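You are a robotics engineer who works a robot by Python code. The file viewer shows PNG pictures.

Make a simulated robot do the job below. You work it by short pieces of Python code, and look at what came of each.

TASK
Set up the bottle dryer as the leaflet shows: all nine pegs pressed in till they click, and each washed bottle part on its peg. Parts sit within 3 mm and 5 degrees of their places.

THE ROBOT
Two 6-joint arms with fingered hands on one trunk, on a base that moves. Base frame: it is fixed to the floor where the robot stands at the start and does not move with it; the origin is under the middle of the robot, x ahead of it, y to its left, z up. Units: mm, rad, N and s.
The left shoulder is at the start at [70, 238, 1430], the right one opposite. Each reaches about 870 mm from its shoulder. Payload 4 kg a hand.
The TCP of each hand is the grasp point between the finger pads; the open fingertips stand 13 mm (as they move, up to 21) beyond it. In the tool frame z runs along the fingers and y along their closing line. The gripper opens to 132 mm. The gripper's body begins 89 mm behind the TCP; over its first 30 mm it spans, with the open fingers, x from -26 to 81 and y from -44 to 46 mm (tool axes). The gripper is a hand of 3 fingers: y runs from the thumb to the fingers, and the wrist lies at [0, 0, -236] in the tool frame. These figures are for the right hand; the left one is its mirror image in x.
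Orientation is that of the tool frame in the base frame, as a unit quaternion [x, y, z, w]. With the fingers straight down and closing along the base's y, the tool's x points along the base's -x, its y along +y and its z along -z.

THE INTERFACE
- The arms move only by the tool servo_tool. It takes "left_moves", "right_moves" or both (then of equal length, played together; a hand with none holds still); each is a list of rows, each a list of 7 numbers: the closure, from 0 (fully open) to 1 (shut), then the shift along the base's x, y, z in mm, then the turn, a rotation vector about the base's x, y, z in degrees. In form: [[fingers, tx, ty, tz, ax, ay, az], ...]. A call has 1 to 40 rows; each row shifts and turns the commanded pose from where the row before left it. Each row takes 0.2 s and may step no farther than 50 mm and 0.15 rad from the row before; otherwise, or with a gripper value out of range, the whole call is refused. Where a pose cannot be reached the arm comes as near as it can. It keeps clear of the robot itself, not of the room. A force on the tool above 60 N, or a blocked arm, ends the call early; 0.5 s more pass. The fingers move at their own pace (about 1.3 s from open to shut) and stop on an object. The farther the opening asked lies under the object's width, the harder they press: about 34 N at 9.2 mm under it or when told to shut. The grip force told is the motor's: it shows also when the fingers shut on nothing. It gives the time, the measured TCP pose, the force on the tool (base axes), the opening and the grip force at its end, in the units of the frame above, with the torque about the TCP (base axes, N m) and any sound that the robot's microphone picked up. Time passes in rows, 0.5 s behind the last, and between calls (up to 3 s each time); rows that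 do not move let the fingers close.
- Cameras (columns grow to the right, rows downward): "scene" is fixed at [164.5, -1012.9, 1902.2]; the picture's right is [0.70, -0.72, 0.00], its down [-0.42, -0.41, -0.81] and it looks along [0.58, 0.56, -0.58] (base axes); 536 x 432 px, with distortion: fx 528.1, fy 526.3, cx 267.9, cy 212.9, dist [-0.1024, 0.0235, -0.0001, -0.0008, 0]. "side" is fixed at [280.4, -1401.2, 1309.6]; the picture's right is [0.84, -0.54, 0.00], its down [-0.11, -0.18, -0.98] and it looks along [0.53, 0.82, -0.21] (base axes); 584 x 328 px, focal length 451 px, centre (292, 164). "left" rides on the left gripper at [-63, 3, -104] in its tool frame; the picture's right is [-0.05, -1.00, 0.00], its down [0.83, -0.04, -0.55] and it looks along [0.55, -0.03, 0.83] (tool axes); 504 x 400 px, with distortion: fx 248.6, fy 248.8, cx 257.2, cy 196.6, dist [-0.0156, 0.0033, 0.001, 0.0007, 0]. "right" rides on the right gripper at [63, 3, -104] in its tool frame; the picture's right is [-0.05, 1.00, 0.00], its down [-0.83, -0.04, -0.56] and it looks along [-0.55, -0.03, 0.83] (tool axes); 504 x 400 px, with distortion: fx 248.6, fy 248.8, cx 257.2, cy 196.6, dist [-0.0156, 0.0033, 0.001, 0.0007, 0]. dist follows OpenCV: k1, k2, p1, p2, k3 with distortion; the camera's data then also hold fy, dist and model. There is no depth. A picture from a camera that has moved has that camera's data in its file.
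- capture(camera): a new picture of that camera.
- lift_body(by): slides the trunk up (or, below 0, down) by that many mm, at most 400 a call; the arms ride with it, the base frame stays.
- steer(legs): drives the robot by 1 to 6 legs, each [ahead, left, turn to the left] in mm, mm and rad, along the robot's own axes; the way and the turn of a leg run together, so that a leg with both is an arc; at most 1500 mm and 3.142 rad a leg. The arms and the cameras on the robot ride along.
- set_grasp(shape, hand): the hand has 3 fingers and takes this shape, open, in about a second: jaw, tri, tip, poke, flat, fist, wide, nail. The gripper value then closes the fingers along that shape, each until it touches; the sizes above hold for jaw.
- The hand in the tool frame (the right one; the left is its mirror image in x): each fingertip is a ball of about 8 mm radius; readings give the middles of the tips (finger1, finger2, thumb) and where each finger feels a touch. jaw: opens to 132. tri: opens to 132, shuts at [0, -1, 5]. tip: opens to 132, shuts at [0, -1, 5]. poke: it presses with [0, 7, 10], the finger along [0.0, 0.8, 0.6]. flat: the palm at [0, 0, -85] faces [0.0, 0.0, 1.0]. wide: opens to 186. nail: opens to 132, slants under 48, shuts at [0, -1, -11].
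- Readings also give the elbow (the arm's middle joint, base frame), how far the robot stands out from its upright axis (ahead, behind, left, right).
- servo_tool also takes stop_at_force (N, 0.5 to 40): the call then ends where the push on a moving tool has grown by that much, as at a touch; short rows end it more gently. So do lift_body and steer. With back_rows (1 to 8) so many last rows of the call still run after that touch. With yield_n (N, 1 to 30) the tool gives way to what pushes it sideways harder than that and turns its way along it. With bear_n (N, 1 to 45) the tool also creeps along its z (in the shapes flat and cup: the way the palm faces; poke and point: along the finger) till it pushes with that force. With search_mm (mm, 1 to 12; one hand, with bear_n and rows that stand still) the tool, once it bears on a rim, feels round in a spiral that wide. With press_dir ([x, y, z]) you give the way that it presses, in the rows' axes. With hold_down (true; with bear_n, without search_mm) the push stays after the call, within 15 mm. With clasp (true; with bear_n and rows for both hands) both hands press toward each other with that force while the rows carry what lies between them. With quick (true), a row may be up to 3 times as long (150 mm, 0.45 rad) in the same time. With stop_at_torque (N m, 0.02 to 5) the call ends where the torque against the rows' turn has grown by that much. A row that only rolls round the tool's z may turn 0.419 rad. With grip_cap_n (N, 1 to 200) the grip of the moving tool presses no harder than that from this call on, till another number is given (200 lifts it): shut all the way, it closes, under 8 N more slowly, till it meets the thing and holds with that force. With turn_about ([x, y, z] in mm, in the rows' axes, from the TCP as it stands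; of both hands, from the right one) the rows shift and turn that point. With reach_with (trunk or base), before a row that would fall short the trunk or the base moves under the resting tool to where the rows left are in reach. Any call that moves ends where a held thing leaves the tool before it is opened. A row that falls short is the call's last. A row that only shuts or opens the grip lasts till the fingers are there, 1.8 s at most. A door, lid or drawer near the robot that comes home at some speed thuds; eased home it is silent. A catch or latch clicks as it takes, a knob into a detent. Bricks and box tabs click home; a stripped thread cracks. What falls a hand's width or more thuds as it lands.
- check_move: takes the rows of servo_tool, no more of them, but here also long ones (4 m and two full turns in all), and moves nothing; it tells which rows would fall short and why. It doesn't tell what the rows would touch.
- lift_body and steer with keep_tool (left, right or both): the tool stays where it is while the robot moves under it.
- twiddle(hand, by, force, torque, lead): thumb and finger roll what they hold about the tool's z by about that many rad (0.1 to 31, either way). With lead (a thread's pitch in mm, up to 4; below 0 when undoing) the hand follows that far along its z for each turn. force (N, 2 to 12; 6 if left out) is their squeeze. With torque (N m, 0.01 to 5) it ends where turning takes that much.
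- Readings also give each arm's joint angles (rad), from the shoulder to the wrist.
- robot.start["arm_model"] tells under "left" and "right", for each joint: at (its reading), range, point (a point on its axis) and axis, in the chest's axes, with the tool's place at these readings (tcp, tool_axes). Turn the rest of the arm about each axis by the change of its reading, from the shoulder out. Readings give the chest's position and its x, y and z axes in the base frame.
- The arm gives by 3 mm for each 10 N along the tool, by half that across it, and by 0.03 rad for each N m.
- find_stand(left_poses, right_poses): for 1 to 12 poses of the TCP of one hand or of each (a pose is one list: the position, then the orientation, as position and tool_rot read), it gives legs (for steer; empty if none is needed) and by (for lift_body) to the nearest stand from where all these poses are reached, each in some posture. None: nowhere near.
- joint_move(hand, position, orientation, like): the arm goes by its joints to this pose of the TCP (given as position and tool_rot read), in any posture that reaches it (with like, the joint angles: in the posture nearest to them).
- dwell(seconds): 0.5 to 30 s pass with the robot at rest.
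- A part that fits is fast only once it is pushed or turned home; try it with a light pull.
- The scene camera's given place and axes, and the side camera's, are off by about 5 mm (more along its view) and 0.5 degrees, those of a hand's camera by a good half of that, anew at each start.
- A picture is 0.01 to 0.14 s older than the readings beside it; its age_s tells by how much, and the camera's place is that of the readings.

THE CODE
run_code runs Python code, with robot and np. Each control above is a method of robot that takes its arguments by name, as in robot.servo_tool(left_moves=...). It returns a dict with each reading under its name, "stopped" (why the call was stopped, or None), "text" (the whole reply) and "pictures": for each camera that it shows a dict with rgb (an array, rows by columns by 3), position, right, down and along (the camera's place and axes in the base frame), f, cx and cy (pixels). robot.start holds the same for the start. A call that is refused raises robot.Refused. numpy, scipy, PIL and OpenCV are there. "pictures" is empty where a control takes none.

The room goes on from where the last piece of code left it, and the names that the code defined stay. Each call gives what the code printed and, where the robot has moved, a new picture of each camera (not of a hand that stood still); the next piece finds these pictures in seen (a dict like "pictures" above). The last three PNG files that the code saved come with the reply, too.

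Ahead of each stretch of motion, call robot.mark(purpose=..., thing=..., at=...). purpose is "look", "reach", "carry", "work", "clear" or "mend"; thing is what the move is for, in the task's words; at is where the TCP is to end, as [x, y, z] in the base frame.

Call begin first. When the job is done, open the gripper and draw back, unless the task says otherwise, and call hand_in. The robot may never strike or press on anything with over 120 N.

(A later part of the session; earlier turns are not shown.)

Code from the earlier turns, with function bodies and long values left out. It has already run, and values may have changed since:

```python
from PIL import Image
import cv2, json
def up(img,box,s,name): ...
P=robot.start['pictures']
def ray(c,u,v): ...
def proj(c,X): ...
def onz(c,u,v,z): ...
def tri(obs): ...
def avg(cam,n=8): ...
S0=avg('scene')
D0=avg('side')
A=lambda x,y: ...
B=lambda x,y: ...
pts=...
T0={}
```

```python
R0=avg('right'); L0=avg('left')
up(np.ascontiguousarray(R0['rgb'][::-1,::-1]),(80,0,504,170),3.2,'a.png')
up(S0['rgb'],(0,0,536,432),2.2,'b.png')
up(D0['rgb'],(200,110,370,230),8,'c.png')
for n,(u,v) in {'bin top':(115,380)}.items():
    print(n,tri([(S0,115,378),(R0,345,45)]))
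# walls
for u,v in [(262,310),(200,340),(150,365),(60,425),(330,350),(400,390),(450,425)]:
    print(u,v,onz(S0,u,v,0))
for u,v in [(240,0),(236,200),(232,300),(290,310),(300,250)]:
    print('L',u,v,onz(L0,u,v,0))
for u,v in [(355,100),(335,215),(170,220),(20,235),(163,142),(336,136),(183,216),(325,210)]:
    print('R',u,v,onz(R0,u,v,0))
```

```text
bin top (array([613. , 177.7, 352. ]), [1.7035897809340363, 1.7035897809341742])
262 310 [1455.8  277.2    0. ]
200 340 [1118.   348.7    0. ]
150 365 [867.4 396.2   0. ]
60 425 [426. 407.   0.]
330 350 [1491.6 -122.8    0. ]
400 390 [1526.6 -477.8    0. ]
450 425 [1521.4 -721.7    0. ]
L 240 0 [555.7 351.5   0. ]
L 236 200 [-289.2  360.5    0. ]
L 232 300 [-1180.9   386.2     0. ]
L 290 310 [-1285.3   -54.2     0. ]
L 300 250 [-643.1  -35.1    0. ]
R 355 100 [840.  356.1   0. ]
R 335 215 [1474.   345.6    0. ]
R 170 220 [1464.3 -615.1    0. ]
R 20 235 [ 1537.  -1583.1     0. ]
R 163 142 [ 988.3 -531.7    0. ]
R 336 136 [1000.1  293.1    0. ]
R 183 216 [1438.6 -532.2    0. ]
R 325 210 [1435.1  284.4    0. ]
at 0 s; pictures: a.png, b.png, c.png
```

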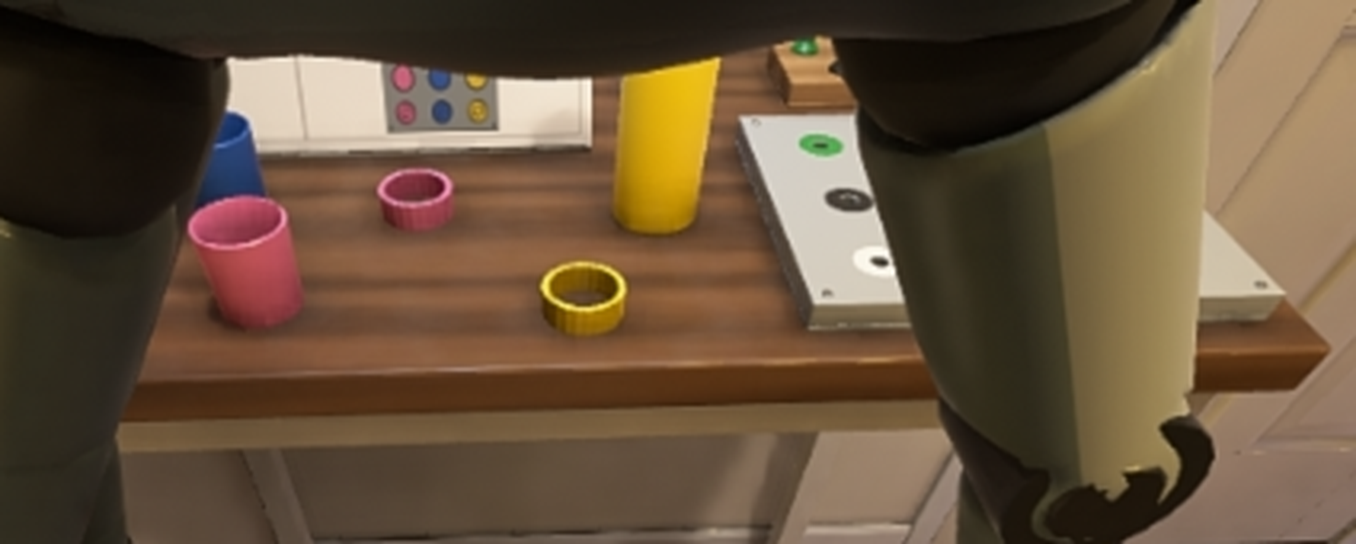

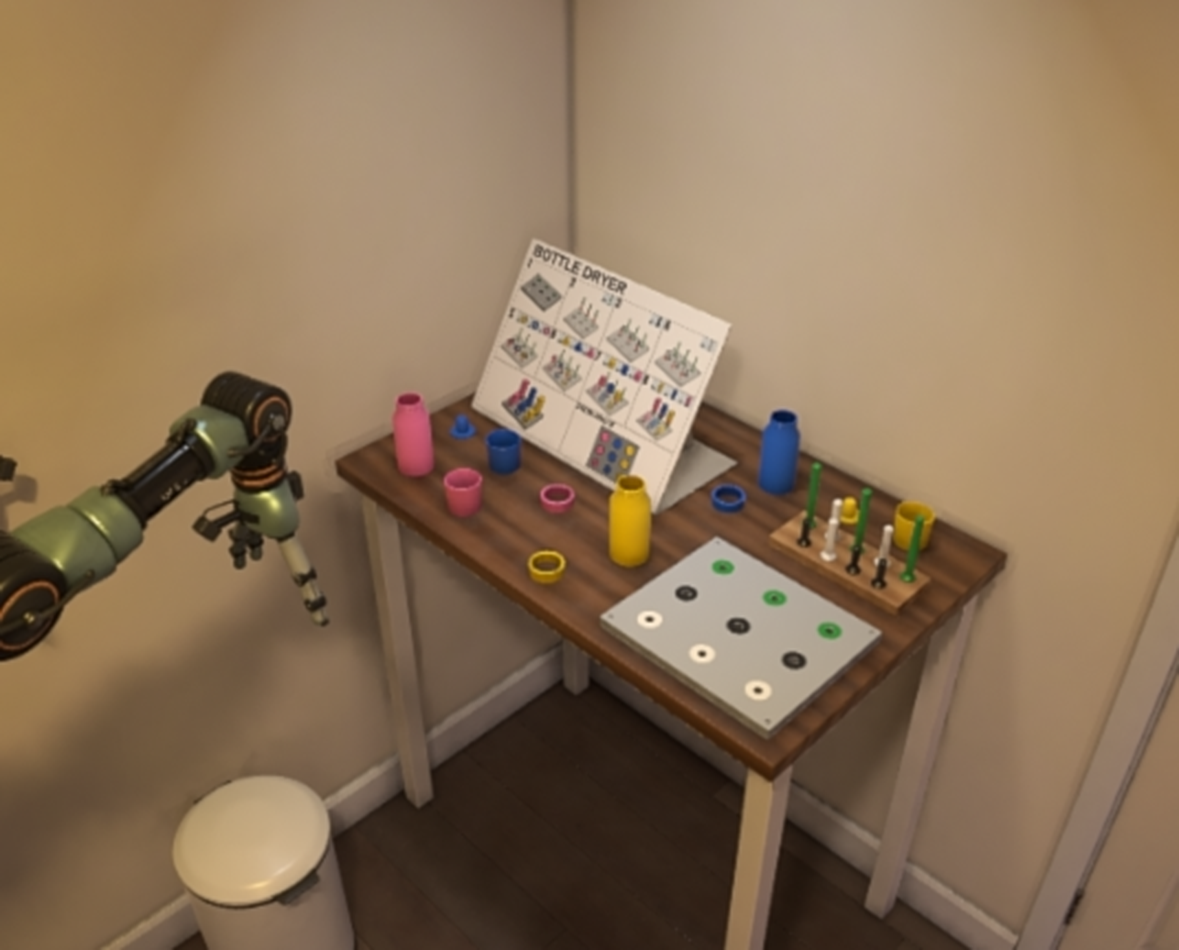

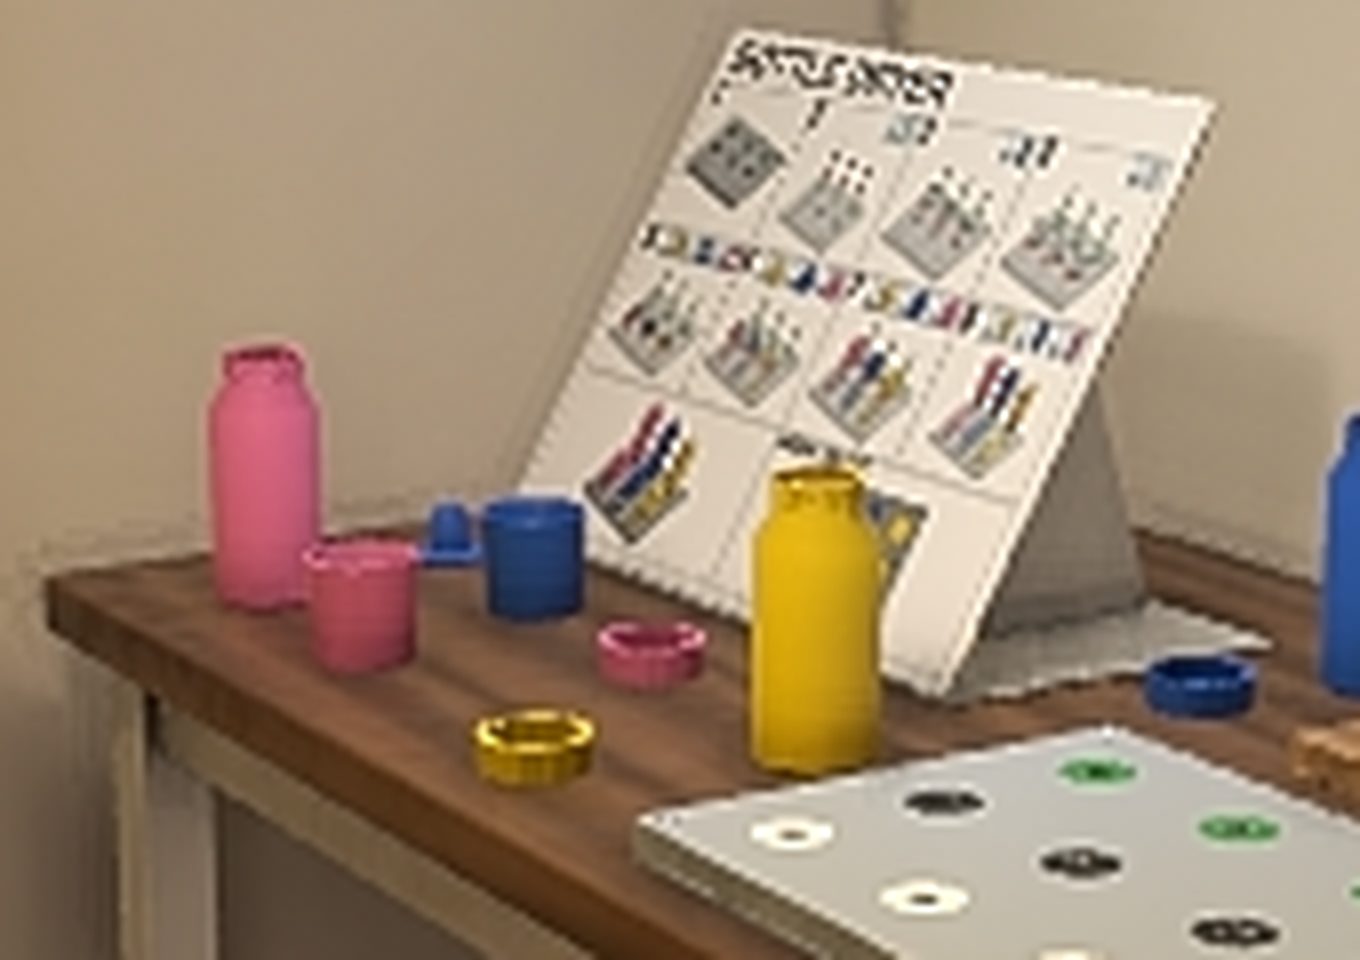

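```python
from scipy.spatial.transform import Rotation as Rot, Slerp
from scipy.optimize import least_squares
for z in (150,250,350):
    print(z,[onz(L0,u,v,z) for u,v in [(330,113),(271,160),(388,145),(285,222),(360,215),(297,195),(345,195)]])
print('bin',[onz(R0,u,v,352) for u,v in [(298,40),(393,30),(345,93)]],'pedal',onz(R0,275,43,30))
AM=robot.start['arm_model']
IDX=[0,1,3,4,5,6]
def fk(h,q,full=False):
    m=AM[h]; R=np.eye(3); t=np.zeros(3); P=[]
    for i in range(7):
        p=np.array(m['point'][i]); P.append(R@p+t)
        if i==2: continue
        a=np.array(m['axis'][i]); a=a/np.linalg.norm(a)
        Ri=Rot.from_rotvec(a*(q[i]-m['at'][i])).as_matrix()
        t=t+R@(p-Ri@p); R=R@Ri
    pos=R@np.array(m['tcp'])+t; Rt=R@np.array(m['tool_axes']).T
    return (pos,Rt,P) if full else (pos,Rt)
def ik(h,pos,R,q0):
    rg=np.array(AM[h]['range'])[IDX]
    def f(x):
        q=np.zeros(7); q[IDX]=x; p,Rt=fk(h,q)
        return np.r_[p-pos,300*Rot.from_matrix(Rt@R.T).as_rotvec()]
    x0=np.clip(np.array(q0)[IDX],rg[:,0]+1e-4,rg[:,1]-1e-4)
    s=least_squares(f,x0,bounds=(rg[:,0],rg[:,1]),xtol=1e-6,ftol=1e-6,max_nfev=60)
    q=np.zeros(7); q[IDX]=s.x
    return q,np.linalg.norm(s.fun)
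def Rdown(yaw,tilt=0,tdir=0):
    # yaw deg about z from the start orientation; then fingers tilt by 'tilt' deg toward heading tdir
    R=Rot.from_euler('z',yaw,degrees=True)*Rot.from_quat([0,1,0,0])
    ax=np.array([np.sin(np.radians(tdir)),-np.cos(np.radians(tdir)),0])
    return (Rot.from_rotvec(ax*np.radians(tilt))*R).as_matrix()
qL=np.array(robot.start['left_joint angles']); qR=np.array(robot.start['right_joint angles'])
def test(h,p,R,base,q0=None,hd=0):
    Rb=Rot.from_euler('z',hd,degrees=True).as_matrix()
    c=np.array([base[0]+4,base[1],base[2]])
    q,e=ik(h,Rb.T@(np.array(p,float)-c),Rb.T@R,q0 if q0 is not None else (qR if h=='right' else np.array([.6,0,0,1.2,0,-1.6,-1.4])))
    el=Rb@fk(h,q,True)[2][3]+c
    return q,e,el
np.set_printoptions(precision=2,suppress=True,linewidth=150)
for base in [(700,-230,1429),(740,-230,1380),(760,-200,1380)]:
    print('base',base)
    for n,z in [('g1',960),('g3',960),('k3',905),('wL',920),('wR',920),('wR',1050),('gL',1080),('capY top',890),('teatY top',875),('botB top',950),('ringB',862),('ringY',862)]:
        q,e,el=test('right',[*T0[n][:2],z],Rdown(0),base); print(' R',n,z,round(e,1),q,el.round())
    for n,z in [('botP top',950),('teatB top',875),('capP top',890),('capB top',890),('ringP',862),('ringY',862),('botY top',950),('wL',885),('wM',885),('wR',885),('botB top',950)]:
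        q,e,el=test('left',[*T0[n][:2],z],Rdown(180),base); print(' L',n,z,round(e,1),q,el.round())
```

```text
150 [array([226.7,   2.9, 150. ]), array([ 23.8, 206.4, 150. ]), array([ 114.7, -256.5,  150. ]), array([-303.2,  110.7,  150. ]), array([-241.5, -243.6,  150. ]), array([-143.3,   74.4,  150. ]), array([-131.8, -143.1,  150. ])]
250 [array([252.3,  33.1, 250. ]), array([ 70.9, 214.9, 250. ]), array([ 152.2, -198.7,  250. ]), array([-221.3,  129.5,  250. ]), array([-166.1, -187.2,  250. ]), array([-78.3,  97. , 250. ]), array([-68.1, -97.4, 250. ])]
350 [array([277.9,  63.3, 350. ]), array([118.1, 223.5, 350. ]), array([ 189.7, -140.9,  350. ]), array([-139.3,  148.2,  350. ]), array([ -90.7, -130.8,  350. ]), array([-13.4, 119.6, 350. ]), array([ -4.4, -51.7, 350. ])]
bin [array([593.9,  51.3, 352. ]), array([582.9, 299.9, 352. ]), array([735.1, 195.7, 352. ])] pedal [608.7   8.1  30. ]
base (700, -230, 1429)
 R g1 960 0.0 [ 0.74 -0.24  0.    0.84 -0.18 -1.59 -1.41] [1002. -392. 1220.]
 R g3 960 0.0 [ 0.69  0.06  0.    0.96  0.05 -1.65 -1.61] [ 997. -488. 1202.]
 R k3 905 0.0 [ 0.52  0.03  0.    1.07  0.02 -1.59 -1.58] [ 956. -477. 1166.]
 R wL 920 66.1 [-0.26 -0.4   0.    1.94 -0.27 -1.72 -1.7 ] [ 724. -343. 1137.]
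 R wR 920 0.0 [-0.34  0.06  0.    2.12  0.06 -1.79 -1.54] [ 694. -489. 1117.]
 R wR 1050 31.2 [-0.28  0.49  0.    2.46  0.58 -2.01 -1.12] [ 721. -619. 1149.]
 R gL 1080 65.2 [ 0.3  -0.4   0.    1.75 -0.34 -2.01 -1.61] [ 887. -343. 1157.]
 R capY top 890 55.1 [ 1.01 -0.03  0.    0.19 -0.01 -1.1  -1.54] [1058. -461. 1286.]
 R teatY top 875 60.0 [ 0.98 -0.16  0.    0.19 -0.1  -1.07 -1.4 ] [1051. -417. 1280.]
 R botB top 950 48.7 [ 1.08 -0.35  0.    0.19 -0.17 -1.2  -1.22] [1050. -360. 1314.]
 R ringB 862 29.3 [ 0.89 -0.4   0.    0.19 -0.27 -1.08 -1.14] [1019. -344. 1269.]
 R ringY 862 168.3 [ 0.01 -0.4   0.    1.24 -0.1  -1.4  -1.51] [ 803. -343. 1135.]
 L botP top 950 0.0 [-0.39  1.    0.    1.94  0.91 -1.4  -1.26] [ 732.  276. 1257.]
 L teatB top 875 0.0 [ 0.15  0.54  0.    1.3   0.53 -1.49 -1.71] [ 842.  170. 1162.]
 L capP top 890 0.0 [-0.33  0.28  0.    2.    0.27 -1.66 -1.46] [ 700.   96. 1128.]
 L capB top 890 0.0 [ 0.04  0.3   0.    1.63  0.3  -1.67 -1.55] [ 812.  101. 1125.]
 L ringP 862 0.0 [ 0.   -0.09  0.    1.62 -0.09 -1.63 -1.58] [ 802.  -22. 1111.]
 L ringY 862 23.2 [-0.35 -0.4   0.    1.86 -0.33 -1.51 -1.69] [ 698. -118. 1142.]
 L botY top 950 57.9 [ 0.08 -0.4   0.    1.68 -0.3  -1.82 -1.59] [ 825. -118. 1138.]
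 L wL 885 149.2 [-0.06 -0.4   0.    1.47 -0.13 -1.54 -1.56] [ 782. -118. 1133.]
 L wM 885 204.1 [ 0.21 -0.4   0.    0.97 -0.02 -1.4  -1.44] [ 861. -118. 1147.]
 L wR 885 247.7 [ 0.7  -0.4   0.    0.03  0.23 -0.94 -1.43] [ 984. -119. 1225.]
 L botB top 950 48.8 [ 1.08 -0.35  0.    0.19 -0.17 -1.2  -1.22] [1050. -102. 1314.]
base (740, -230, 1380)
 R g1 960 0.0 [ 0.58 -0.3   0.    1.24 -0.26 -1.84 -1.47] [1003. -374. 1141.]
 R g3 960 0.0 [ 0.56  0.08  0.    1.33  0.07 -1.89 -1.59] [1005. -493. 1125.]
 R k3 905 0.0 [ 0.38  0.03  0.    1.43  0.03 -1.81 -1.58] [ 958. -479. 1095.]
 R wL 920 87.6 [-0.37 -0.4   0.    2.19 -0.22 -1.87 -1.76] [ 734. -343. 1094.]
 R wR 920 0.0 [-0.44  0.1   0.    2.36  0.09 -1.91 -1.5 ] [ 701. -500. 1079.]
 R wR 1050 71.2 [-0.34 -0.4   0.    2.51 -0.53 -2.01 -1.99] [ 741. -343. 1092.]
 R gL 1080 114.0 [ 0.17 -0.4   0.    1.99 -0.3  -2.01 -1.68] [ 890. -343. 1095.]
 R capY top 890 8.4 [ 1.07 -0.03  0.    0.19 -0.01 -1.24 -1.54] [1106. -460. 1254.]
 R teatY top 875 13.1 [ 1.04 -0.18  0.    0.19 -0.1  -1.21 -1.38] [1098. -412. 1247.]
 R botB top 950 7.3 [ 1.14 -0.38  0.    0.19 -0.16 -1.34 -1.19] [1094. -351. 1283.]
 R ringB 862 23.5 [ 1.03 -0.4   0.    0.03 -0.18 -1.14 -1.14] [1079. -343. 1255.]
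 R ringY 862 198.6 [-0.2  -0.4   0.    1.61 -0.02 -1.58 -1.62] [ 782. -343. 1085.]
 L botP top 950 19.9 [-0.71  1.57  0.    2.11  1.17 -1.02 -0.91] [ 833.  327. 1362.]
 L teatB top 875 0.0 [-0.03  0.7   0.    1.6   0.7  -1.57 -1.55] [ 834.  214. 1136.]
 L capP top 890 0.0 [-0.46  0.41  0.    2.23  0.37 -1.73 -1.32] [ 707.  136. 1105.]
 L capB top 890 0.0 [-0.08  0.4   0.    1.9   0.41 -1.79 -1.44] [ 816.  132. 1085.]
 L ringP 862 0.0 [-0.12 -0.12  0.    1.9  -0.12 -1.78 -1.61] [ 804.  -32. 1061.]
 L ringY 862 46.2 [-0.47 -0.4   0.    2.1  -0.27 -1.64 -1.77] [ 704. -118. 1104.]
 L botY top 950 82.1 [ 0.01 -0.4   0.    1.93 -0.27 -2.   -1.66] [ 844. -118. 1086.]
 L wL 885 176.9 [-0.23 -0.4   0.    1.79 -0.06 -1.71 -1.64] [ 773. -118. 1086.]
 L wM 885 236.4 [-0.06 -0.4   0.    1.47  0.04 -1.62 -1.55] [ 824. -118. 1084.]
 L wR 885 284.4 [ 0.74 -0.4   0.    0.03  0.28 -1.07 -1.42] [1031. -119. 1183.]
 L botB top 950 7.4 [ 1.14 -0.38  0.    0.19 -0.16 -1.34 -1.19] [1093. -112. 1284.]
base (760, -200, 1380)
 R g1 960 0.0 [ 0.5  -0.25  0.    1.39 -0.24 -1.9  -1.52] [1006. -358. 1123.]
 R g3 960 0.0 [ 0.49  0.16  0.    1.42  0.15 -1.92 -1.6 ] [1007. -488. 1116.]
 R k3 905 0.0 [ 0.32  0.12  0.    1.51  0.11 -1.83 -1.58] [ 959. -476. 1088.]
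 R wL 920 69.6 [-0.46 -0.4   0.    2.28 -0.24 -1.84 -1.8 ] [ 726. -313. 1103.]
 R wR 920 0.0 [-0.54  0.39  0.    2.39  0.34 -1.81 -1.28] [ 705. -559. 1110.]
 R wR 1050 39.8 [-0.23  0.83  0.    2.51  0.98 -2.01 -0.83] [ 810. -676. 1164.]
 R gL 1080 108.1 [ 0.05 -0.4   0.    2.15 -0.34 -2.01 -1.76] [ 876. -313. 1088.]
 R capY top 890 0.0 [ 0.9   0.02  0.    0.51  0.01 -1.41 -1.59] [1101. -445. 1206.]
 R teatY top 875 0.0 [ 0.89 -0.14  0.    0.47 -0.09 -1.37 -1.44] [1095. -394. 1204.]
 R botB top 950 0.0 [ 0.87 -0.36  0.    0.68 -0.23 -1.58 -1.29] [1079. -325. 1211.]
 R ringB 862 21.8 [ 0.56 -0.4   0.    0.87 -0.3  -1.5  -1.32] [1014. -313. 1148.]
 R ringY 862 183.6 [-0.34 -0.4   0.    1.78 -0.04 -1.58 -1.67] [ 762. -313. 1092.]
 L botP top 950 18.9 [-0.75  1.57  0.    2.22  1.06 -1.03 -0.77] [ 852.  357. 1361.]
 L teatB top 875 0.0 [-0.11  0.69  0.    1.72  0.68 -1.58 -1.48] [ 834.  240. 1131.]
 L capP top 890 0.0 [-0.51  0.23  0.    2.29  0.2  -1.77 -1.42] [ 703.  109. 1094.]
 L capB top 890 0.0 [-0.14  0.31  0.    1.98  0.32 -1.83 -1.44] [ 818.  134. 1074.]
 L ringP 862 0.0 [-0.18 -0.26  0.    1.94 -0.26 -1.75 -1.67] [ 804.  -46. 1071.]
 L ringY 862 71.5 [-0.52 -0.4   0.    2.1  -0.21 -1.62 -1.77] [ 711.  -88. 1109.]
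 L botY top 950 109.1 [-0.02 -0.4   0.    1.94 -0.21 -2.   -1.64] [ 855.  -88. 1085.]
 L wL 885 202.2 [-0.26 -0.4   0.    1.77 -0.01 -1.67 -1.64] [ 783.  -88. 1088.]
 L wM 885 261.3 [-0.07 -0.4   0.    1.41  0.09 -1.57 -1.56] [ 839.  -88. 1084.]
 L wR 885 307.6 [ 0.69 -0.4   0.    0.03  0.33 -1.03 -1.48] [1042.  -89. 1173.]
 L botB top 950 15.2 [ 1.19 -0.4   0.    0.07 -0.12 -1.29 -1.16] [1116.  -89. 1300.]
at 0 s; pictures: none, as the robot has not moved
```

```python
for h in ('left','right'):
    p,R,P=fk(h,np.zeros(7),True); print(h,p,'\n',R,'\n',np.array(P))
    for i in IDX:
        q=np.zeros(7); q[i]=.1; print(i,Rot.from_matrix(fk(h,q)[1]@R.T).as_rotvec()*10)
up(S0['rgb'],(70,160,180,300),8,'a.png')
up(D0['rgb'],(20,60,180,190),7,'b.png')
```

```text
left [  68.61  237.4  -871.46] 
 [[ 0.  1.  0.]
 [ 1. -0.  0.]
 [ 0.  0. -1.]] 
 [[  66.2   166.8     0.7 ]
 [  66.2   236.6     0.8 ]
 [  66.39  236.64  -95.37]
 [  97.    236.82 -319.68]
 [  67.38  236.91 -420.71]
 [  67.95  237.06 -635.16]
 [  68.15  237.17 -690.16]]
0 [-0. -1. -0.]
1 [1. 0. 0.]
3 [-0. -1. -0.]
4 [-0. -0.  1.]
5 [-0. -1. -0.]
6 [-0. -0.  1.]
right [  68.48 -238.15 -871.79] 
 [[ 0.  1.  0.]
 [ 1. -0.  0.]
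 [ 0.  0. -1.]] 
 [[  66.2  -168.9     0.5 ]
 [  66.16 -238.7     0.42]
 [  66.42 -238.61  -95.65]
 [  97.01 -238.51 -319.99]
 [  67.33 -238.37 -420.96]
 [  67.86 -238.31 -635.48]
 [  67.99 -238.23 -690.48]]
0 [ 0. -1. -0.]
1 [-1.  0. -0.]
3 [-0. -1. -0.]
4 [ 0.  0. -1.]
5 [-0. -1. -0.]
6 [ 0.  0. -1.]
at 0 s; pictures: a.png, b.png
```

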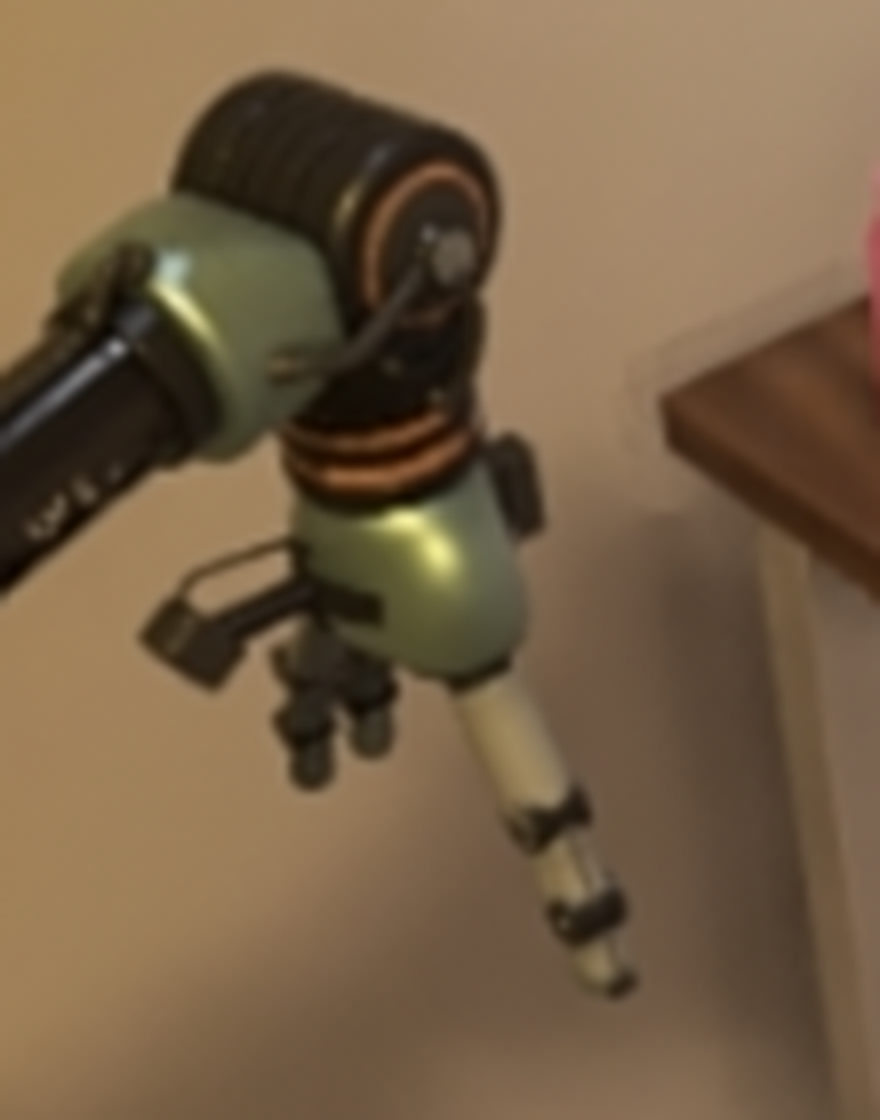

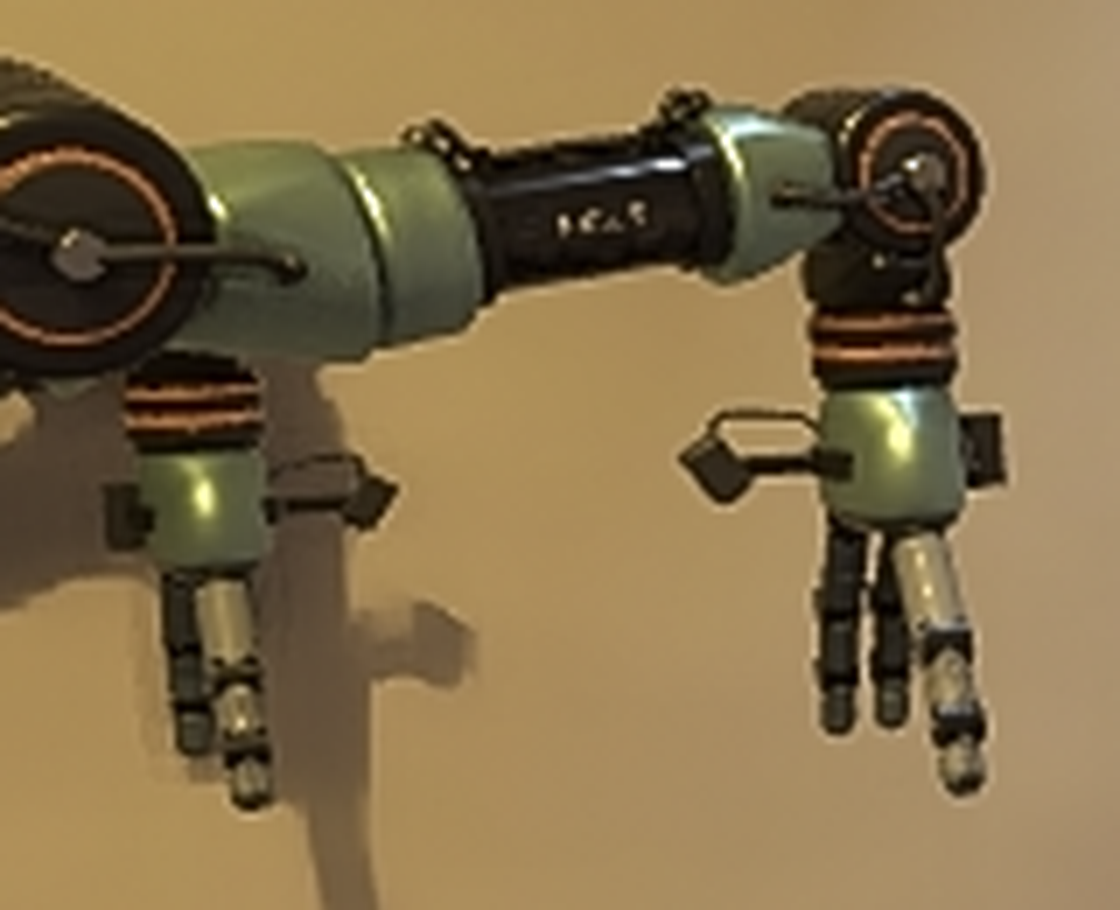

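```python
import math
def Rx(a): c,s=math.cos(a),math.sin(a); return np.array([[1,0,0],[0,c,-s],[0,s,c]])
def Ry(a): c,s=math.cos(a),math.sin(a); return np.array([[c,0,s],[0,1,0],[-s,0,c]])
def Rz(a): c,s=math.cos(a),math.sin(a); return np.array([[c,-s,0],[s,c,0],[0,0,1]])
RT0=np.array([[0,1,0],[1,0,0],[0,0,-1.]])
L1=math.hypot(30,320); L2=math.hypot(30,315); A0=math.atan2(30,320)+math.atan2(30,315)
RG=np.array(AM['left']['range'])
def aik(h,p,R,base,flip=False):
    # base=(x,y,heading deg,chest z). returns q, margin (rad; <0 unreachable), elbow, wrist dist
    s=1 if h=='left' else -1
    Rb=Rz(math.radians(base[2])); c=np.array([base[0],base[1],base[3]])
    sh=np.array([71,238*s,0])
    pl=Rb.T@(np.array(p,float)-c); Rl=Rb.T@R
    w=pl-236*Rl[:,2]-sh; d=np.linalg.norm(w)
    cg=(d*d-L1*L1-L2*L2)/(2*L1*L2)
    if cg>1: return None,-(d-L1-L2)/100-.01,None,d
    q4=math.acos(max(cg,-1))+A0
    wx=30-30*math.cos(q4)+315*math.sin(q4); wz=-320-30*math.sin(q4)-315*math.cos(q4)
    sq=s*w[1]/(-wz)
    if abs(sq)>1: return None,-abs(sq),None,d
    q2=math.asin(sq)
    q1=math.atan2(w[0],-w[2])-math.atan2(wx,-wz*math.cos(q2))
    R2=Ry(-q1)@Rx(s*q2); R3=R2@Ry(-q4)
    M=R3.T@Rl@RT0.T   # = Rz(s q5) Ry(-q6) Rz(s q7)
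    b=math.acos(np.clip(M[2,2],-1,1)); a=math.atan2(M[1,2],M[0,2]); g=math.atan2(M[2,1],-M[2,0])
    if flip: b=-b; a=a-math.copysign(math.pi,a); g=g-math.copysign(math.pi,g)
    q=np.array([q1,q2,0,q4,s*a,-b,s*g])
    mg=np.minimum(q-RG[:,0],RG[:,1]-q)[IDX]
    m=min(mg.min(),(q4-.35),(1.35-q2))
    el=Rb@(sh+R2@np.array([30,0,-320]))+c
    return q,m,el,d
b0=(-.4,.5,-.1,1428.7)
print(aik('right',[634.6,-58.1,1031],Rdown(0),b0),qR)
print(aik('left',[403.6,281.8,986],Rdown(0),b0),qL)
def base_clear(b):
    # least distance (mm) from the rounded base outline to bin, pedal, table legs
    Rb=Rz(math.radians(b[2]))[:2,:2]; out=[]
    for (x,y,r) in [(613,178,130),(570,20,15),(650,20,15),(990,-530,32),(1000,290,32)]:
        v=np.abs(Rb.T@(np.array([x,y])-np.array(b[:2])))-np.array([245-80,215-80])
        out.append(np.linalg.norm(np.maximum(v,0))+min(max(v),0)-80-r)
    return min(out)
def stand_score(b,poses):
    return min(aik(h,p,R,b)[1] for h,p,R in poses)
HOLES=['gL','gM','gR','kL','kM','kR','wL','wM','wR']
poses=[]
for n in ['g1','g2','g3','k1','k2','k3','w1','w2','w3']:
    z=T0[n][2]-18; poses+=[('right',[*T0[n][:2],z],Rdown(0)),('right',[*T0[n][:2],z+70],Rdown(0))]
for n in HOLES:
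    z={'g':958,'k':898,'w':918}[n[0]]; poses+=[('right',[*T0[n][:2],z],Rdown(0)),('right',[*T0[n][:2],max(z+60,1000)],Rdown(0))]
res=[]
for x in range(560,720,20):
  for y in range(-400,-220,20):
    for hd in range(0,50,5):
      if base_clear((x,y,hd))<35: continue
      for z in (1350,1390,1429,1460):
        res.append((round(stand_score((x,y,hd,z),poses),3),x,y,hd,z,round(base_clear((x,y,hd)))))
res.sort(reverse=True); print(res[:15]); print([r for r in res if r[4]==1429][:6])
```

```text
(array([ 0.91, -0.32,  0.  ,  0.74, -0.2 , -1.67, -1.34]), np.float64(0.081148202646738), array([ 328.26, -137.33, 1265.49]), np.float64(613.9547618078864)) [ 0.89 -0.32  0.    0.78 -0.2  -1.69 -1.34]
(array([ 0.02,  0.2 ,  0.  ,  2.  ,  0.23, -2.01,  1.67]), np.float64(0.0017838655447035556), array([ 106.27,  303.31, 1115.91]), np.float64(393.98369780143236)) [ 0.01  0.21  0.    2.01  0.23 -2.01  1.67]
[(np.float64(0.047), 580, -400, 40, 1460, 118), (np.float64(0.046), 600, -400, 40, 1460, 109), (np.float64(0.044), 600, -320, 30, 1460, 48), (np.float64(0.044), 600, -360, 35, 1460, 80), (np.float64(0.041), 600, -340, 30, 1460, 68), (np.float64(0.041), 600, -380, 40, 1460, 96), (np.float64(0.039), 600, -340, 35, 1460, 60), (np.float64(0.039), 600, -380, 35, 1460, 100), (np.float64(0.037), 600, -360, 40, 1460, 76), (np.float64(0.036), 580, -340, 35, 1460, 60), (np.float64(0.035), 580, -380, 40, 1460, 98), (np.float64(0.032), 560, -400, 45, 1460, 113), (np.float64(0.031), 620, -400, 40, 1460, 93), (np.float64(0.029), 620, -380, 40, 1460, 96), (np.float64(0.029), 580, -400, 45, 1460, 115)]
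[(np.float64(-0.048), 580, -320, 30, 1429, 46), (np.float64(-0.048), 580, -360, 35, 1429, 80), (np.float64(-0.05), 580, -400, 40, 1429, 118), (np.float64(-0.053), 600, -320, 30, 1429, 48), (np.float64(-0.053), 600, -360, 35, 1429, 80), (np.float64(-0.055), 600, -400, 40, 1429, 109)]
at 0 s; pictures: none, as the robot has not moved
```

```python
def body_clear(b):
    # column/chest to the table rectangle (plan view), centre distance
    x,y=b[:2]; dx=max(945-x,0); dy=max(-560-y,0,y-300)
    return math.hypot(dx,dy)
def pegposes(h,hd):
    Rr=Rdown(hd+(0 if h=='right' else 180)); poses=[]
    for n in ['g1','g3','k1','k3','w1','w3']:
        z=T0[n][2]-18; poses+=[(h,[*T0[n][:2],z],Rr),(h,[*T0[n][:2],z+80],Rr)]
    for n in ['gL','gR','kL','kR','wL','wR']:
        z={'g':958,'k':898,'w':918}[n[0]]; z2={'g':1030,'k':990,'w':970}[n[0]]; poses+=[(h,[*T0[n][:2],z],Rr),(h,[*T0[n][:2],z2],Rr)]
    return poses
def sc(b,poses,cut):
    m=9
    for h,p,R in poses:
        m=min(m,aik(h,p,R,b)[1])
        if m<cut: break
    return m
for h in ('right','left'):
    res=[]
    for hd in range(-40,101,10):
      ps=pegposes(h,hd)
      for x in range(500,1200,25):
        for y in range(-1100,-220,25):
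          if base_clear((x,y,hd))<35 or body_clear((x,y))<200: continue
          for z in (1400,1430,1460,1490):
            m=sc((x,y,hd,z),ps,0)
            if m>0: res.append((round(float(m),3),x,y,hd,z,round(base_clear((x,y,hd)))))
    res.sort(reverse=True); print(h,res[:12]); print([r for r in res if r[4]==1430][:6]); print([r for r in res if r[3]<=30][:6])
```

```text
right [(0.208, 700, -775, 80, 1490, 54), (0.202, 725, -775, 80, 1490, 36), (0.197, 625, -650, 70, 1490, 70), (0.191, 725, -800, 80, 1490, 55), (0.185, 650, -675, 70, 1490, 49), (0.174, 800, -875, 90, 1490, 76), (0.167, 600, -550, 60, 1490, 86), (0.164, 750, -800, 80, 1490, 41), (0.159, 625, -600, 60, 1490, 54), (0.143, 625, -575, 60, 1490, 56), (0.142, 650, -650, 70, 1490, 45), (0.137, 625, -550, 60, 1490, 63)]
[(0.09, 600, -675, 70, 1430, 98), (0.079, 625, -700, 70, 1430, 80), (0.055, 625, -675, 70, 1430, 73), (0.051, 600, -625, 60, 1430, 80), (0.046, 675, -800, 80, 1430, 90), (0.046, 650, -700, 70, 1430, 56)]
[(0.077, 625, -325, 30, 1490, 59), (0.072, 625, -300, 30, 1490, 36), (0.053, 650, -300, 30, 1490, 47), (0.043, 675, -275, 30, 1490, 38), (0.032, 625, -350, 30, 1490, 83), (0.026, 600, -350, 30, 1460, 77)]
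left [(0.127, 900, -925, 20, 1490, 101), (0.119, 925, -950, 20, 1490, 129), (0.103, 975, -950, 30, 1490, 117), (0.101, 600, -425, -40, 1490, 92), (0.1, 975, -975, 30, 1490, 141), (0.098, 925, -925, 20, 1490, 104), (0.095, 1000, -975, 30, 1490, 148), (0.091, 1050, -975, 40, 1490, 144), (0.091, 600, -450, -40, 1490, 81), (0.089, 900, -900, 20, 1490, 76), (0.087, 1100, -1025, 40, 1490, 210), (0.087, 1075, -1000, 40, 1490, 177)]
[]
[(0.127, 900, -925, 20, 1490, 101), (0.119, 925, -950, 20, 1490, 129), (0.103, 975, -950, 30, 1490, 117), (0.101, 600, -425, -40, 1490, 92), (0.1, 975, -975, 30, 1490, 141), (0.098, 925, -925, 20, 1490, 104)]
at 0 s; pictures: none, as the robot has not moved
```

```python
ST=dict(robot.start); CL={'left':0.,'right':0.}
def upd(r):
    for k,v in r.items():
        if k not in('pictures',): ST[k]=v
    return r
def pose(h): return np.array(ST[h+'_position'],float),Rot.from_quat(ST[h+'_tool_rot']).as_matrix()
def basep():
    x,y,a=ST['robot x, y, heading']; return (x,y,math.degrees(a),ST['chest position'][2])
def show(r,hs=('left','right')):
    print('t',r.get('time'),'stopped:',r.get('stopped'),'base',np.round(basep(),1))
    for h in hs:
        p,R=pose(h)
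        print(' ',h,p,'z',np.round(R[:,2],3).tolist(),'x',np.round(R[:,0],3).tolist(),'F',ST[h+'_ft_force'],'M',ST[h+'_moment'],'gap',ST[h+'_finger_gap'],'grip',ST[h+'_finger_force'])
        print('     q',ST[h+'_joint angles'],'tips',ST[h+'_fingertips'])
    known=set(robot.start.keys())
    for k in r:
        if k not in known: print('  +',k,r[k])
from scipy.interpolate import PchipInterpolator
def dense(p0,R0,c0,wps,blend=25,N=60):
    # wps: list of (pos,R or None,closure or None). polyline with rounded corners
    Ps=[np.array(p0,float)]; Rs=[R0]; Cs=[c0]
    for p,R,c in wps:
        Ps.append(np.array(p,float)); Rs.append(Rs[-1] if R is None else R); Cs.append(Cs[-1] if c is None else c)
    n=len(Ps)-1; Ps=np.array(Ps)
    sl=Slerp(np.arange(n+1),Rot.from_matrix(np.array(Rs)))
    u=np.linspace(0,n,n*N+1)
    P=np.stack([np.interp(u,np.arange(n+1),Ps[:,k]) for k in range(3)],1)
    for i in range(1,n):
        la=np.linalg.norm(Ps[i]-Ps[i-1]); lb=np.linalg.norm(Ps[i+1]-Ps[i])
        if min(la,lb)<1: continue
        fa=min(blend/la,.45); fb=min(blend/lb,.45)
        a=Ps[i]+(Ps[i-1]-Ps[i])*fa; b=Ps[i]+(Ps[i+1]-Ps[i])*fb
        m=(u>=i-fa)&(u<=i+fb); t=np.where(u[m]<i,.5*(u[m]-(i-fa))/fa,.5+.5*(u[m]-i)/fb)[:,None]
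        P[m]=(1-t)**2*a+2*t*(1-t)*Ps[i]+t**2*b
    return u,P,sl,np.interp(u,np.arange(n+1),Cs)
def cost(u,P,sl,v,w):
    R=sl(u); dr=(R[1:]*R[:-1].inv()).magnitude(); dp=np.linalg.norm(np.diff(P,axis=0),axis=1)
    return np.r_[0,np.cumsum(np.maximum(np.maximum(dp/v,dr/w),1e-6))]
def prof(n,ramp=3):
    s=np.array([min(1,(i+1)/(ramp+.0),(n-i)/(ramp+.0)) for i in range(n)]); return np.r_[0,np.cumsum(s)]
def plan(h,wps,v=36,w=.13,n=None,blend=25,start=None):
    p0,R0=start if start is not None else pose(h)
    u,P,sl,C=dense(p0,R0,CL[h],wps,blend); s=cost(u,P,sl,v,w)
    if n is None:
        n=2
        while prof(n)[-1]<s[-1]: n+=1
    t=prof(n); t=t/t[-1]*s[-1]; uu=np.clip(np.interp(t,s,u),0,u[-1])
    Pp=np.stack([np.interp(uu,u,P[:,k]) for k in range(3)],1); Rr=sl(uu); Cc=np.interp(uu,u,C)
    rows=[[float(np.clip(Cc[i+1],0,1)),*map(float,Pp[i+1]-Pp[i]),*map(float,np.degrees((Rr[i+1]*Rr[i].inv()).as_rotvec()))] for i in range(n)]
    return rows,Pp,Rr.as_matrix()
def margins(h,Pp,Rr,b=None):
    b=b or basep(); fl=ST[h+'_joint angles'][5]>0
    o=[aik(h,p,R,b,fl) for p,R in zip(Pp,Rr)]
    return o
def go(left=None,right=None,v=36,w=.13,blend=25,dry=False,tail=0,minm=-.0,quiet=False,**kw):
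    W={h:x for h,x in (('left',left),('right',right)) if x}
    n=max(len(plan(h,x,v,w,blend=blend)[0]) for h,x in W.items()); args={}; ok=True
    for h,x in W.items():
        rows,Pp,Rr=plan(h,x,v,w,n,blend); o=margins(h,Pp,Rr); m=[k[1] for k in o]
        rows+= [[rows[-1][0],0,0,0,0,0,0]]*tail
        args[h+'_moves']=rows
        if dry or not quiet: print(h,'rows',len(rows),'min margin %.3f at %d'%(min(m),int(np.argmin(m))),'q end',o[-1][0],'elbow',None if o[-1][2] is None else o[-1][2].round())
    N=len(next(iter(args.values())))
    if N<=40:
        c=robot.check_move(**args); 
        if dry: print(c['text'])
    if dry: return args
    for i in range(0,N,40):
        r=upd(robot.servo_tool(**{k:a[i:i+40] for k,a in args.items()},**kw))
        if r['stopped']: break
    for h in W: CL[h]=args[h+'_moves'][-1][0]
    if not quiet: show(r,tuple(W))
    return r
def arc(b0,b1):
    th=math.radians(b1[2]-b0[2]); d=Rz(-math.radians(b0[2]))[:2,:2]@(np.array(b1[:2],float)-np.array(b0[:2],float))
    if abs(th)>1e-4:
        V=np.array([[math.sin(th),-(1-math.cos(th))],[1-math.cos(th),math.sin(th)]])/th; d=np.linalg.solve(V,d)
    return [float(d[0]),float(d[1]),th]
def arcpts(b0,b1,n=12):
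    a=arc(b0,b1); out=[]
    for t in np.linspace(0,1,n+1):
        th=a[2]*t
        V=np.array([[math.sin(th),-(1-math.cos(th))],[1-math.cos(th),math.sin(th)]])/a[2] if abs(a[2])>1e-4 else np.eye(2)*t
        p=np.array(b0[:2])+Rz(math.radians(b0[2]))[:2,:2]@V@np.array(a[:2]); out.append((p[0],p[1],b0[2]+math.degrees(th)))
    return out
def rel(p,R,bfrom,bto):
    Q=Rz(math.radians(bto[2]-bfrom[2])); c0=np.array([bfrom[0],bfrom[1],bfrom[3]]); c1=np.array([bto[0],bto[1],bto[3]])
    return Q@(np.array(p,float)-c0)+c1,Q@R
SA=(625,-328,31,1489)
for p in [(1060,-390,1030),(1070,-390,1020),(1090,-390,1030),(1100,-390,1050)]: print(p,aik('right',p,Rdown(0),SA)[:2])
print([round(base_clear(b)) for b in arcpts((0,0,0),(230,-290,0),5)+arcpts((230,-290,0),SA,8)])
pr,Rr=rel((1070,-390,1030),Rdown(0),SA,basep()); print(pr)
a=go(right=[(pr,Rr,0)],dry=True)
print(robot.check_move(**a).keys())
```

```text
(1060, -390, 1030) (array([-0.2 ,  0.23,  0.  ,  2.16,  0.25, -1.95, -0.89]), np.float64(0.06170389085525252))
(1070, -390, 1020) (array([-0.18,  0.24,  0.  ,  2.11,  0.25, -1.91, -0.9 ]), np.float64(0.09545201581482576))
(1090, -390, 1030) (array([-0.12,  0.29,  0.  ,  2.08,  0.3 , -1.93, -0.88]), np.float64(0.07227208084701431))
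(1100, -390, 1050) (array([-0.07,  0.32,  0.  ,  2.09,  0.35, -1.99, -0.86]), np.float64(0.018492952403144747))
[240, 204, 180, 168, 155, 152, 152, 132, 113, 99, 88, 83, 77, 65, 60]
[ 348.54 -282.53  969.7 ]
right rows 13 min margin -0.010 at 9 q end [-0.17  0.25  0.    2.13  0.27 -1.94 -0.89] elbow [  46. -317. 1118.]
right hand would fall short: row 2, 3, 4, 5, 6, 7, 8, 9, 10, 11, 12, 13 (row 2: the arm would meet the robot's body; short by 22.0 mm and 0.035 rad; another posture of the arm reaches the last pose; with reach_with the robot looks for a place from which the rows are in reach)
right fingertips at the last pose, as now bent (base frame): [[375.0, -214.0, 965.0], [396.0, -226.0, 965.0], [308.0, -348.0, 965.0]]
dict_keys(['stopped', 'text', 'right hand would fall short', 'right fingertips at the last pose, as now bent (base frame)', 'pictures'])
at 0 s; pictures: scene, side
```

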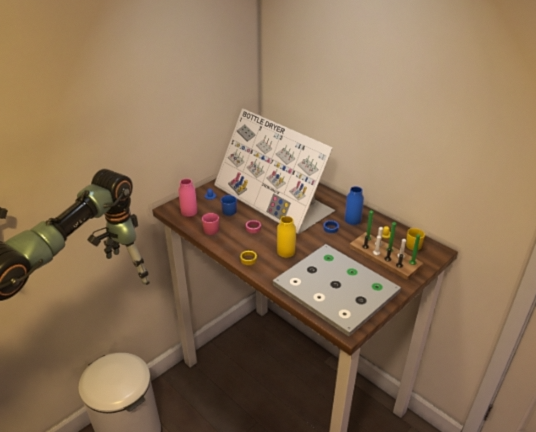

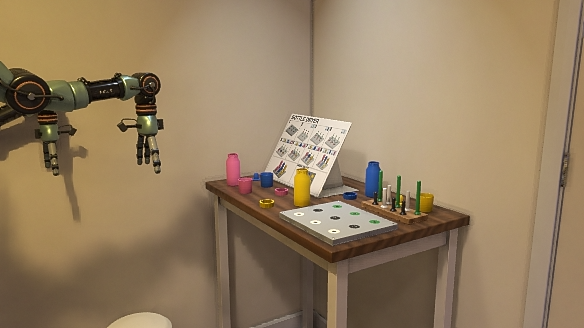

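```python
def longrows(h,wps,start=None):
    p,R=start or pose(h); rows=[]
    for p2,R2 in wps:
        p2=np.array(p2,float); rows.append([CL[h],*map(float,p2-p),*map(float,np.degrees(Rot.from_matrix(R2@R.T).as_rotvec()))]); p,R=p2,R2
    return rows
def chk(h,wps):
    c=robot.check_move(**{h+'_moves':longrows(h,wps)}); return c.get(h+' hand would fall short',c['text'][:60])
b=basep()
for x,z in [(600,1000),(500,950),(420,930),(350,920),(300,880)]:
    out=[]
    for y in (-260,-238,-220,-200,-180,-160,-140,-120,-100,-80):
        q,m,el,d=aik('right',(x,y,z),Rdown(0),b)
        s=chk('right',[((634,-260,1000),Rdown(0)),((x,-280,z),Rdown(0)),((x,y,z),Rdown(0))])
        out.append((y,np.round(q[[0,1,3]],2).tolist(),s[:70]))
    print(x,z)
    for o in out: print('   ',o)
```

```text
600 1000
    (-260, [0.65, 0.04, 1.16], 'every row is in reach\nright fingertips at the last pose, as ')
    (-238, [0.65, -0.0, 1.16], 'every row is in reach\nright fingertips at the last pose, as ')
    (-220, [0.65, -0.04, 1.16], 'every row is in reach\nright fingertips at the last pose, as ')
    (-200, [0.65, -0.08, 1.15], 'every row is in reach\nright fingertips at the last pose, as ')
    (-180, [0.65, -0.12, 1.14], 'every row is in reach\nright fingertips at the last pose, as ')
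    (-160, [0.66, -0.16, 1.13], 'every row is in reach\nright fingertips at the last pose, as ')
    (-140, [0.67, -0.2, 1.1], 'every row is in reach\nright fingertips at the last pose, as ')
    (-120, [0.68, -0.24, 1.08], 'every row is in reach\nright fingertips at the last pose, as ')
    (-100, [0.69, -0.28, 1.04], 'every row is in reach\nright fingertips at the last pose, as ')
    (-80, [0.7, -0.31, 1.0], "row 3 (row 3: the arm would meet the robot's body; short by 21.0 mm an")
500 950
    (-260, [0.28, 0.06, 1.56], 'every row is in reach\nright fingertips at the last pose, as ')
    (-238, [0.28, -0.0, 1.56], 'every row is in reach\nright fingertips at the last pose, as ')
    (-220, [0.28, -0.05, 1.56], 'every row is in reach\nright fingertips at the last pose, as ')
    (-200, [0.28, -0.11, 1.55], 'every row is in reach\nright fingertips at the last pose, as ')
    (-180, [0.29, -0.16, 1.54], 'every row is in reach\nright fingertips at the last pose, as ')
    (-160, [0.29, -0.22, 1.53], "row 3 (row 3: the arm would meet the robot's body; short by 17.0 mm an")
    (-140, [0.29, -0.27, 1.51], "row 3 (row 3: the arm would meet the robot's body; short by 37.0 mm an")
    (-120, [0.29, -0.32, 1.49], "row 3 (row 3: the arm would meet the robot's body; short by 57.0 mm an")
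    (-100, [0.3, -0.37, 1.46], "row 3 (row 3: the arm would meet the robot's body; short by 77.0 mm an")
    (-80, [0.3, -0.42, 1.43], "row 3 (row 3: the arm would meet the robot's body; short by 98.0 mm an")
420 930
    (-260, [0.03, 0.08, 1.82], 'every row is in reach\nright fingertips at the last pose, as ')
    (-238, [0.03, -0.0, 1.82], 'every row is in reach\nright fingertips at the last pose, as ')
    (-220, [0.03, -0.07, 1.82], 'every row is in reach\nright fingertips at the last pose, as ')
    (-200, [0.03, -0.14, 1.81], 'every row is in reach\nright fingertips at the last pose, as ')
    (-180, [0.02, -0.21, 1.8], "row 3 (row 3: the arm would meet the robot's body; short by 9.0 mm and")
    (-160, [0.02, -0.28, 1.79], "row 3 (row 3: the arm would meet the robot's body; short by 28.0 mm an")
    (-140, [0.02, -0.35, 1.77], "row 3 (row 3: the arm would meet the robot's body; short by 49.0 mm an")
    (-120, [0.02, -0.42, 1.75], "row 3 (row 3: the arm would meet the robot's body; short by 68.0 mm an")
    (-100, [0.01, -0.48, 1.73], "row 3 (row 3: the arm would meet the robot's body; short by 89.0 mm an")
    (-80, [0.01, -0.54, 1.7], "row 3 (row 3: the arm would meet the robot's body; short by 109.0 mm a")
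350 920
    (-260, [-0.2, 0.1, 2.01], 'every row is in reach\nright fingertips at the last pose, as ')
    (-238, [-0.2, -0.0, 2.01], 'every row is in reach\nright fingertips at the last pose, as ')
    (-220, [-0.2, -0.09, 2.01], 'every row is in reach\nright fingertips at the last pose, as ')
    (-200, [-0.2, -0.18, 2.0], 'every row is in reach\nright fingertips at the last pose, as ')
    (-180, [-0.21, -0.27, 1.99], "row 3 (row 3: the arm would meet the robot's body; short by 20.0 mm an")
    (-160, [-0.21, -0.36, 1.98], "row 3 (row 3: the arm would meet the robot's body; short by 41.0 mm an")
    (-140, [-0.22, -0.45, 1.96], "row 3 (row 3: the arm would meet the robot's body; short by 60.0 mm an")
    (-120, [-0.23, -0.53, 1.94], "row 3 (row 3: the arm would meet the robot's body; short by 81.0 mm an")
    (-100, [-0.24, -0.61, 1.92], "row 3 (row 3: the arm would meet the robot's body; short by 100.0 mm a")
    (-80, [-0.25, -0.68, 1.89], "row 3 (row 3: the arm would meet the robot's body; short by 120.0 mm a")
300 880
    (-260, [-0.37, 0.1, 2.02], 'every row is in reach\nright fingertips at the last pose, as ')
    (-238, [-0.37, -0.0, 2.02], 'every row is in reach\nright fingertips at the last pose, as ')
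    (-220, [-0.37, -0.09, 2.02], 'every row is in reach\nright fingertips at the last pose, as ')
    (-200, [-0.37, -0.18, 2.01], "row 3 (row 3: the arm would meet the robot's body; short by 4.0 mm and")
    (-180, [-0.38, -0.27, 2.0], "row 3 (row 3: the arm would meet the robot's body; short by 24.0 mm an")
    (-160, [-0.38, -0.36, 1.99], "row 3 (row 3: the arm would meet the robot's body; short by 44.0 mm an")
    (-140, [-0.39, -0.45, 1.97], "row 3 (row 3: the arm would meet the robot's body; short by 65.0 mm an")
    (-120, [-0.4, -0.54, 1.95], "row 3 (row 3: the arm would meet the robot's body; short by 84.0 mm an")
    (-100, [-0.41, -0.62, 1.93], "row 3 (row 3: the arm would meet the robot's body; short by 104.0 mm a")
    (-80, [-0.42, -0.69, 1.9], "row 3 (row 3: the arm would meet the robot's body; short by 124.0 mm a")
at 0 s; pictures: scene, side
```

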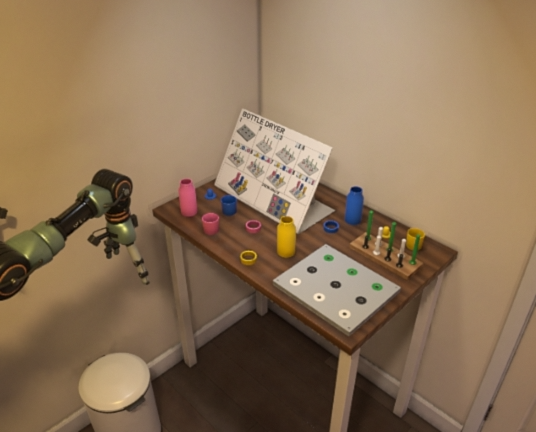

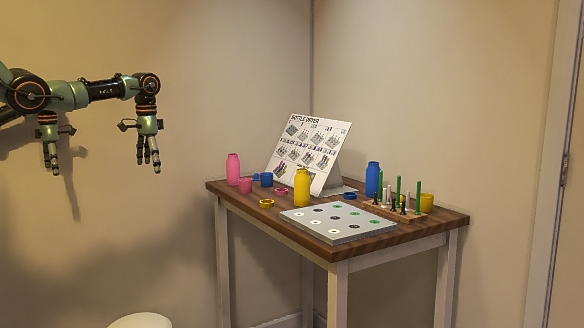

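```python
_aik0=aik
def aik(h,p,R,base,flip=False):
    q,m,el,d=_aik0(h,p,R,base,flip)
    if q is not None: m=min(m,q[1]+np.interp(q[0],[.3,.69,.9,1.2],[.16,.27,.32,.34]))
    return q,float(m),el,d
res=[]
for hd in range(25,91,5):
  ps=pegposes('right',hd)
  for x in range(560,800,15):
    for y in range(-850,-260,15):
      if base_clear((x,y,hd))<40 or body_clear((x,y))<200: continue
      m=sc((x,y,hd,1489),ps,0)
      if m>0: res.append((round(float(m),3),x,y,hd,round(base_clear((x,y,hd)))))
res.sort(reverse=True)
for hd in range(25,91,5): print([r for r in res if r[3]==hd][:4])
```

```text
[]
[]
[(0.049, 605, -325, 35, 45), (0.002, 620, -325, 35, 47)]
[(0.124, 590, -340, 40, 57), (0.116, 590, -355, 40, 72), (0.078, 605, -355, 40, 71), (0.076, 590, -370, 40, 87)]
[(0.119, 590, -400, 45, 116), (0.077, 590, -415, 45, 120), (0.074, 575, -385, 45, 100), (0.071, 605, -400, 45, 114)]
[(0.13, 590, -445, 50, 116), (0.094, 590, -460, 50, 108), (0.081, 605, -445, 50, 103), (0.062, 590, -475, 50, 101)]
[(0.126, 590, -505, 55, 100), (0.083, 590, -490, 55, 106), (0.079, 605, -505, 55, 86), (0.057, 605, -490, 55, 93)]
[(0.124, 605, -550, 60, 82), (0.101, 605, -565, 60, 78), (0.088, 590, -550, 60, 96), (0.077, 620, -550, 60, 67)]
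[(0.164, 605, -595, 65, 83), (0.136, 620, -595, 65, 68), (0.117, 620, -610, 65, 66), (0.1, 620, -625, 65, 66)]
[(0.145, 635, -655, 70, 60), (0.145, 620, -640, 70, 75), (0.131, 635, -670, 70, 63), (0.109, 635, -640, 70, 60)]
[(0.145, 650, -715, 75, 66), (0.133, 665, -715, 75, 52), (0.124, 665, -730, 75, 58), (0.118, 650, -700, 75, 61)]
[(0.151, 695, -775, 80, 58), (0.124, 710, -790, 80, 57), (0.124, 680, -760, 80, 62), (0.112, 710, -775, 80, 47)]
[(0.157, 740, -820, 85, 59), (0.156, 725, -820, 85, 68), (0.147, 740, -835, 85, 71), (0.092, 755, -820, 85, 50)]
[(0.002, 785, -850, 90, 58)]
at 0 s; pictures: none, as the robot has not moved
```

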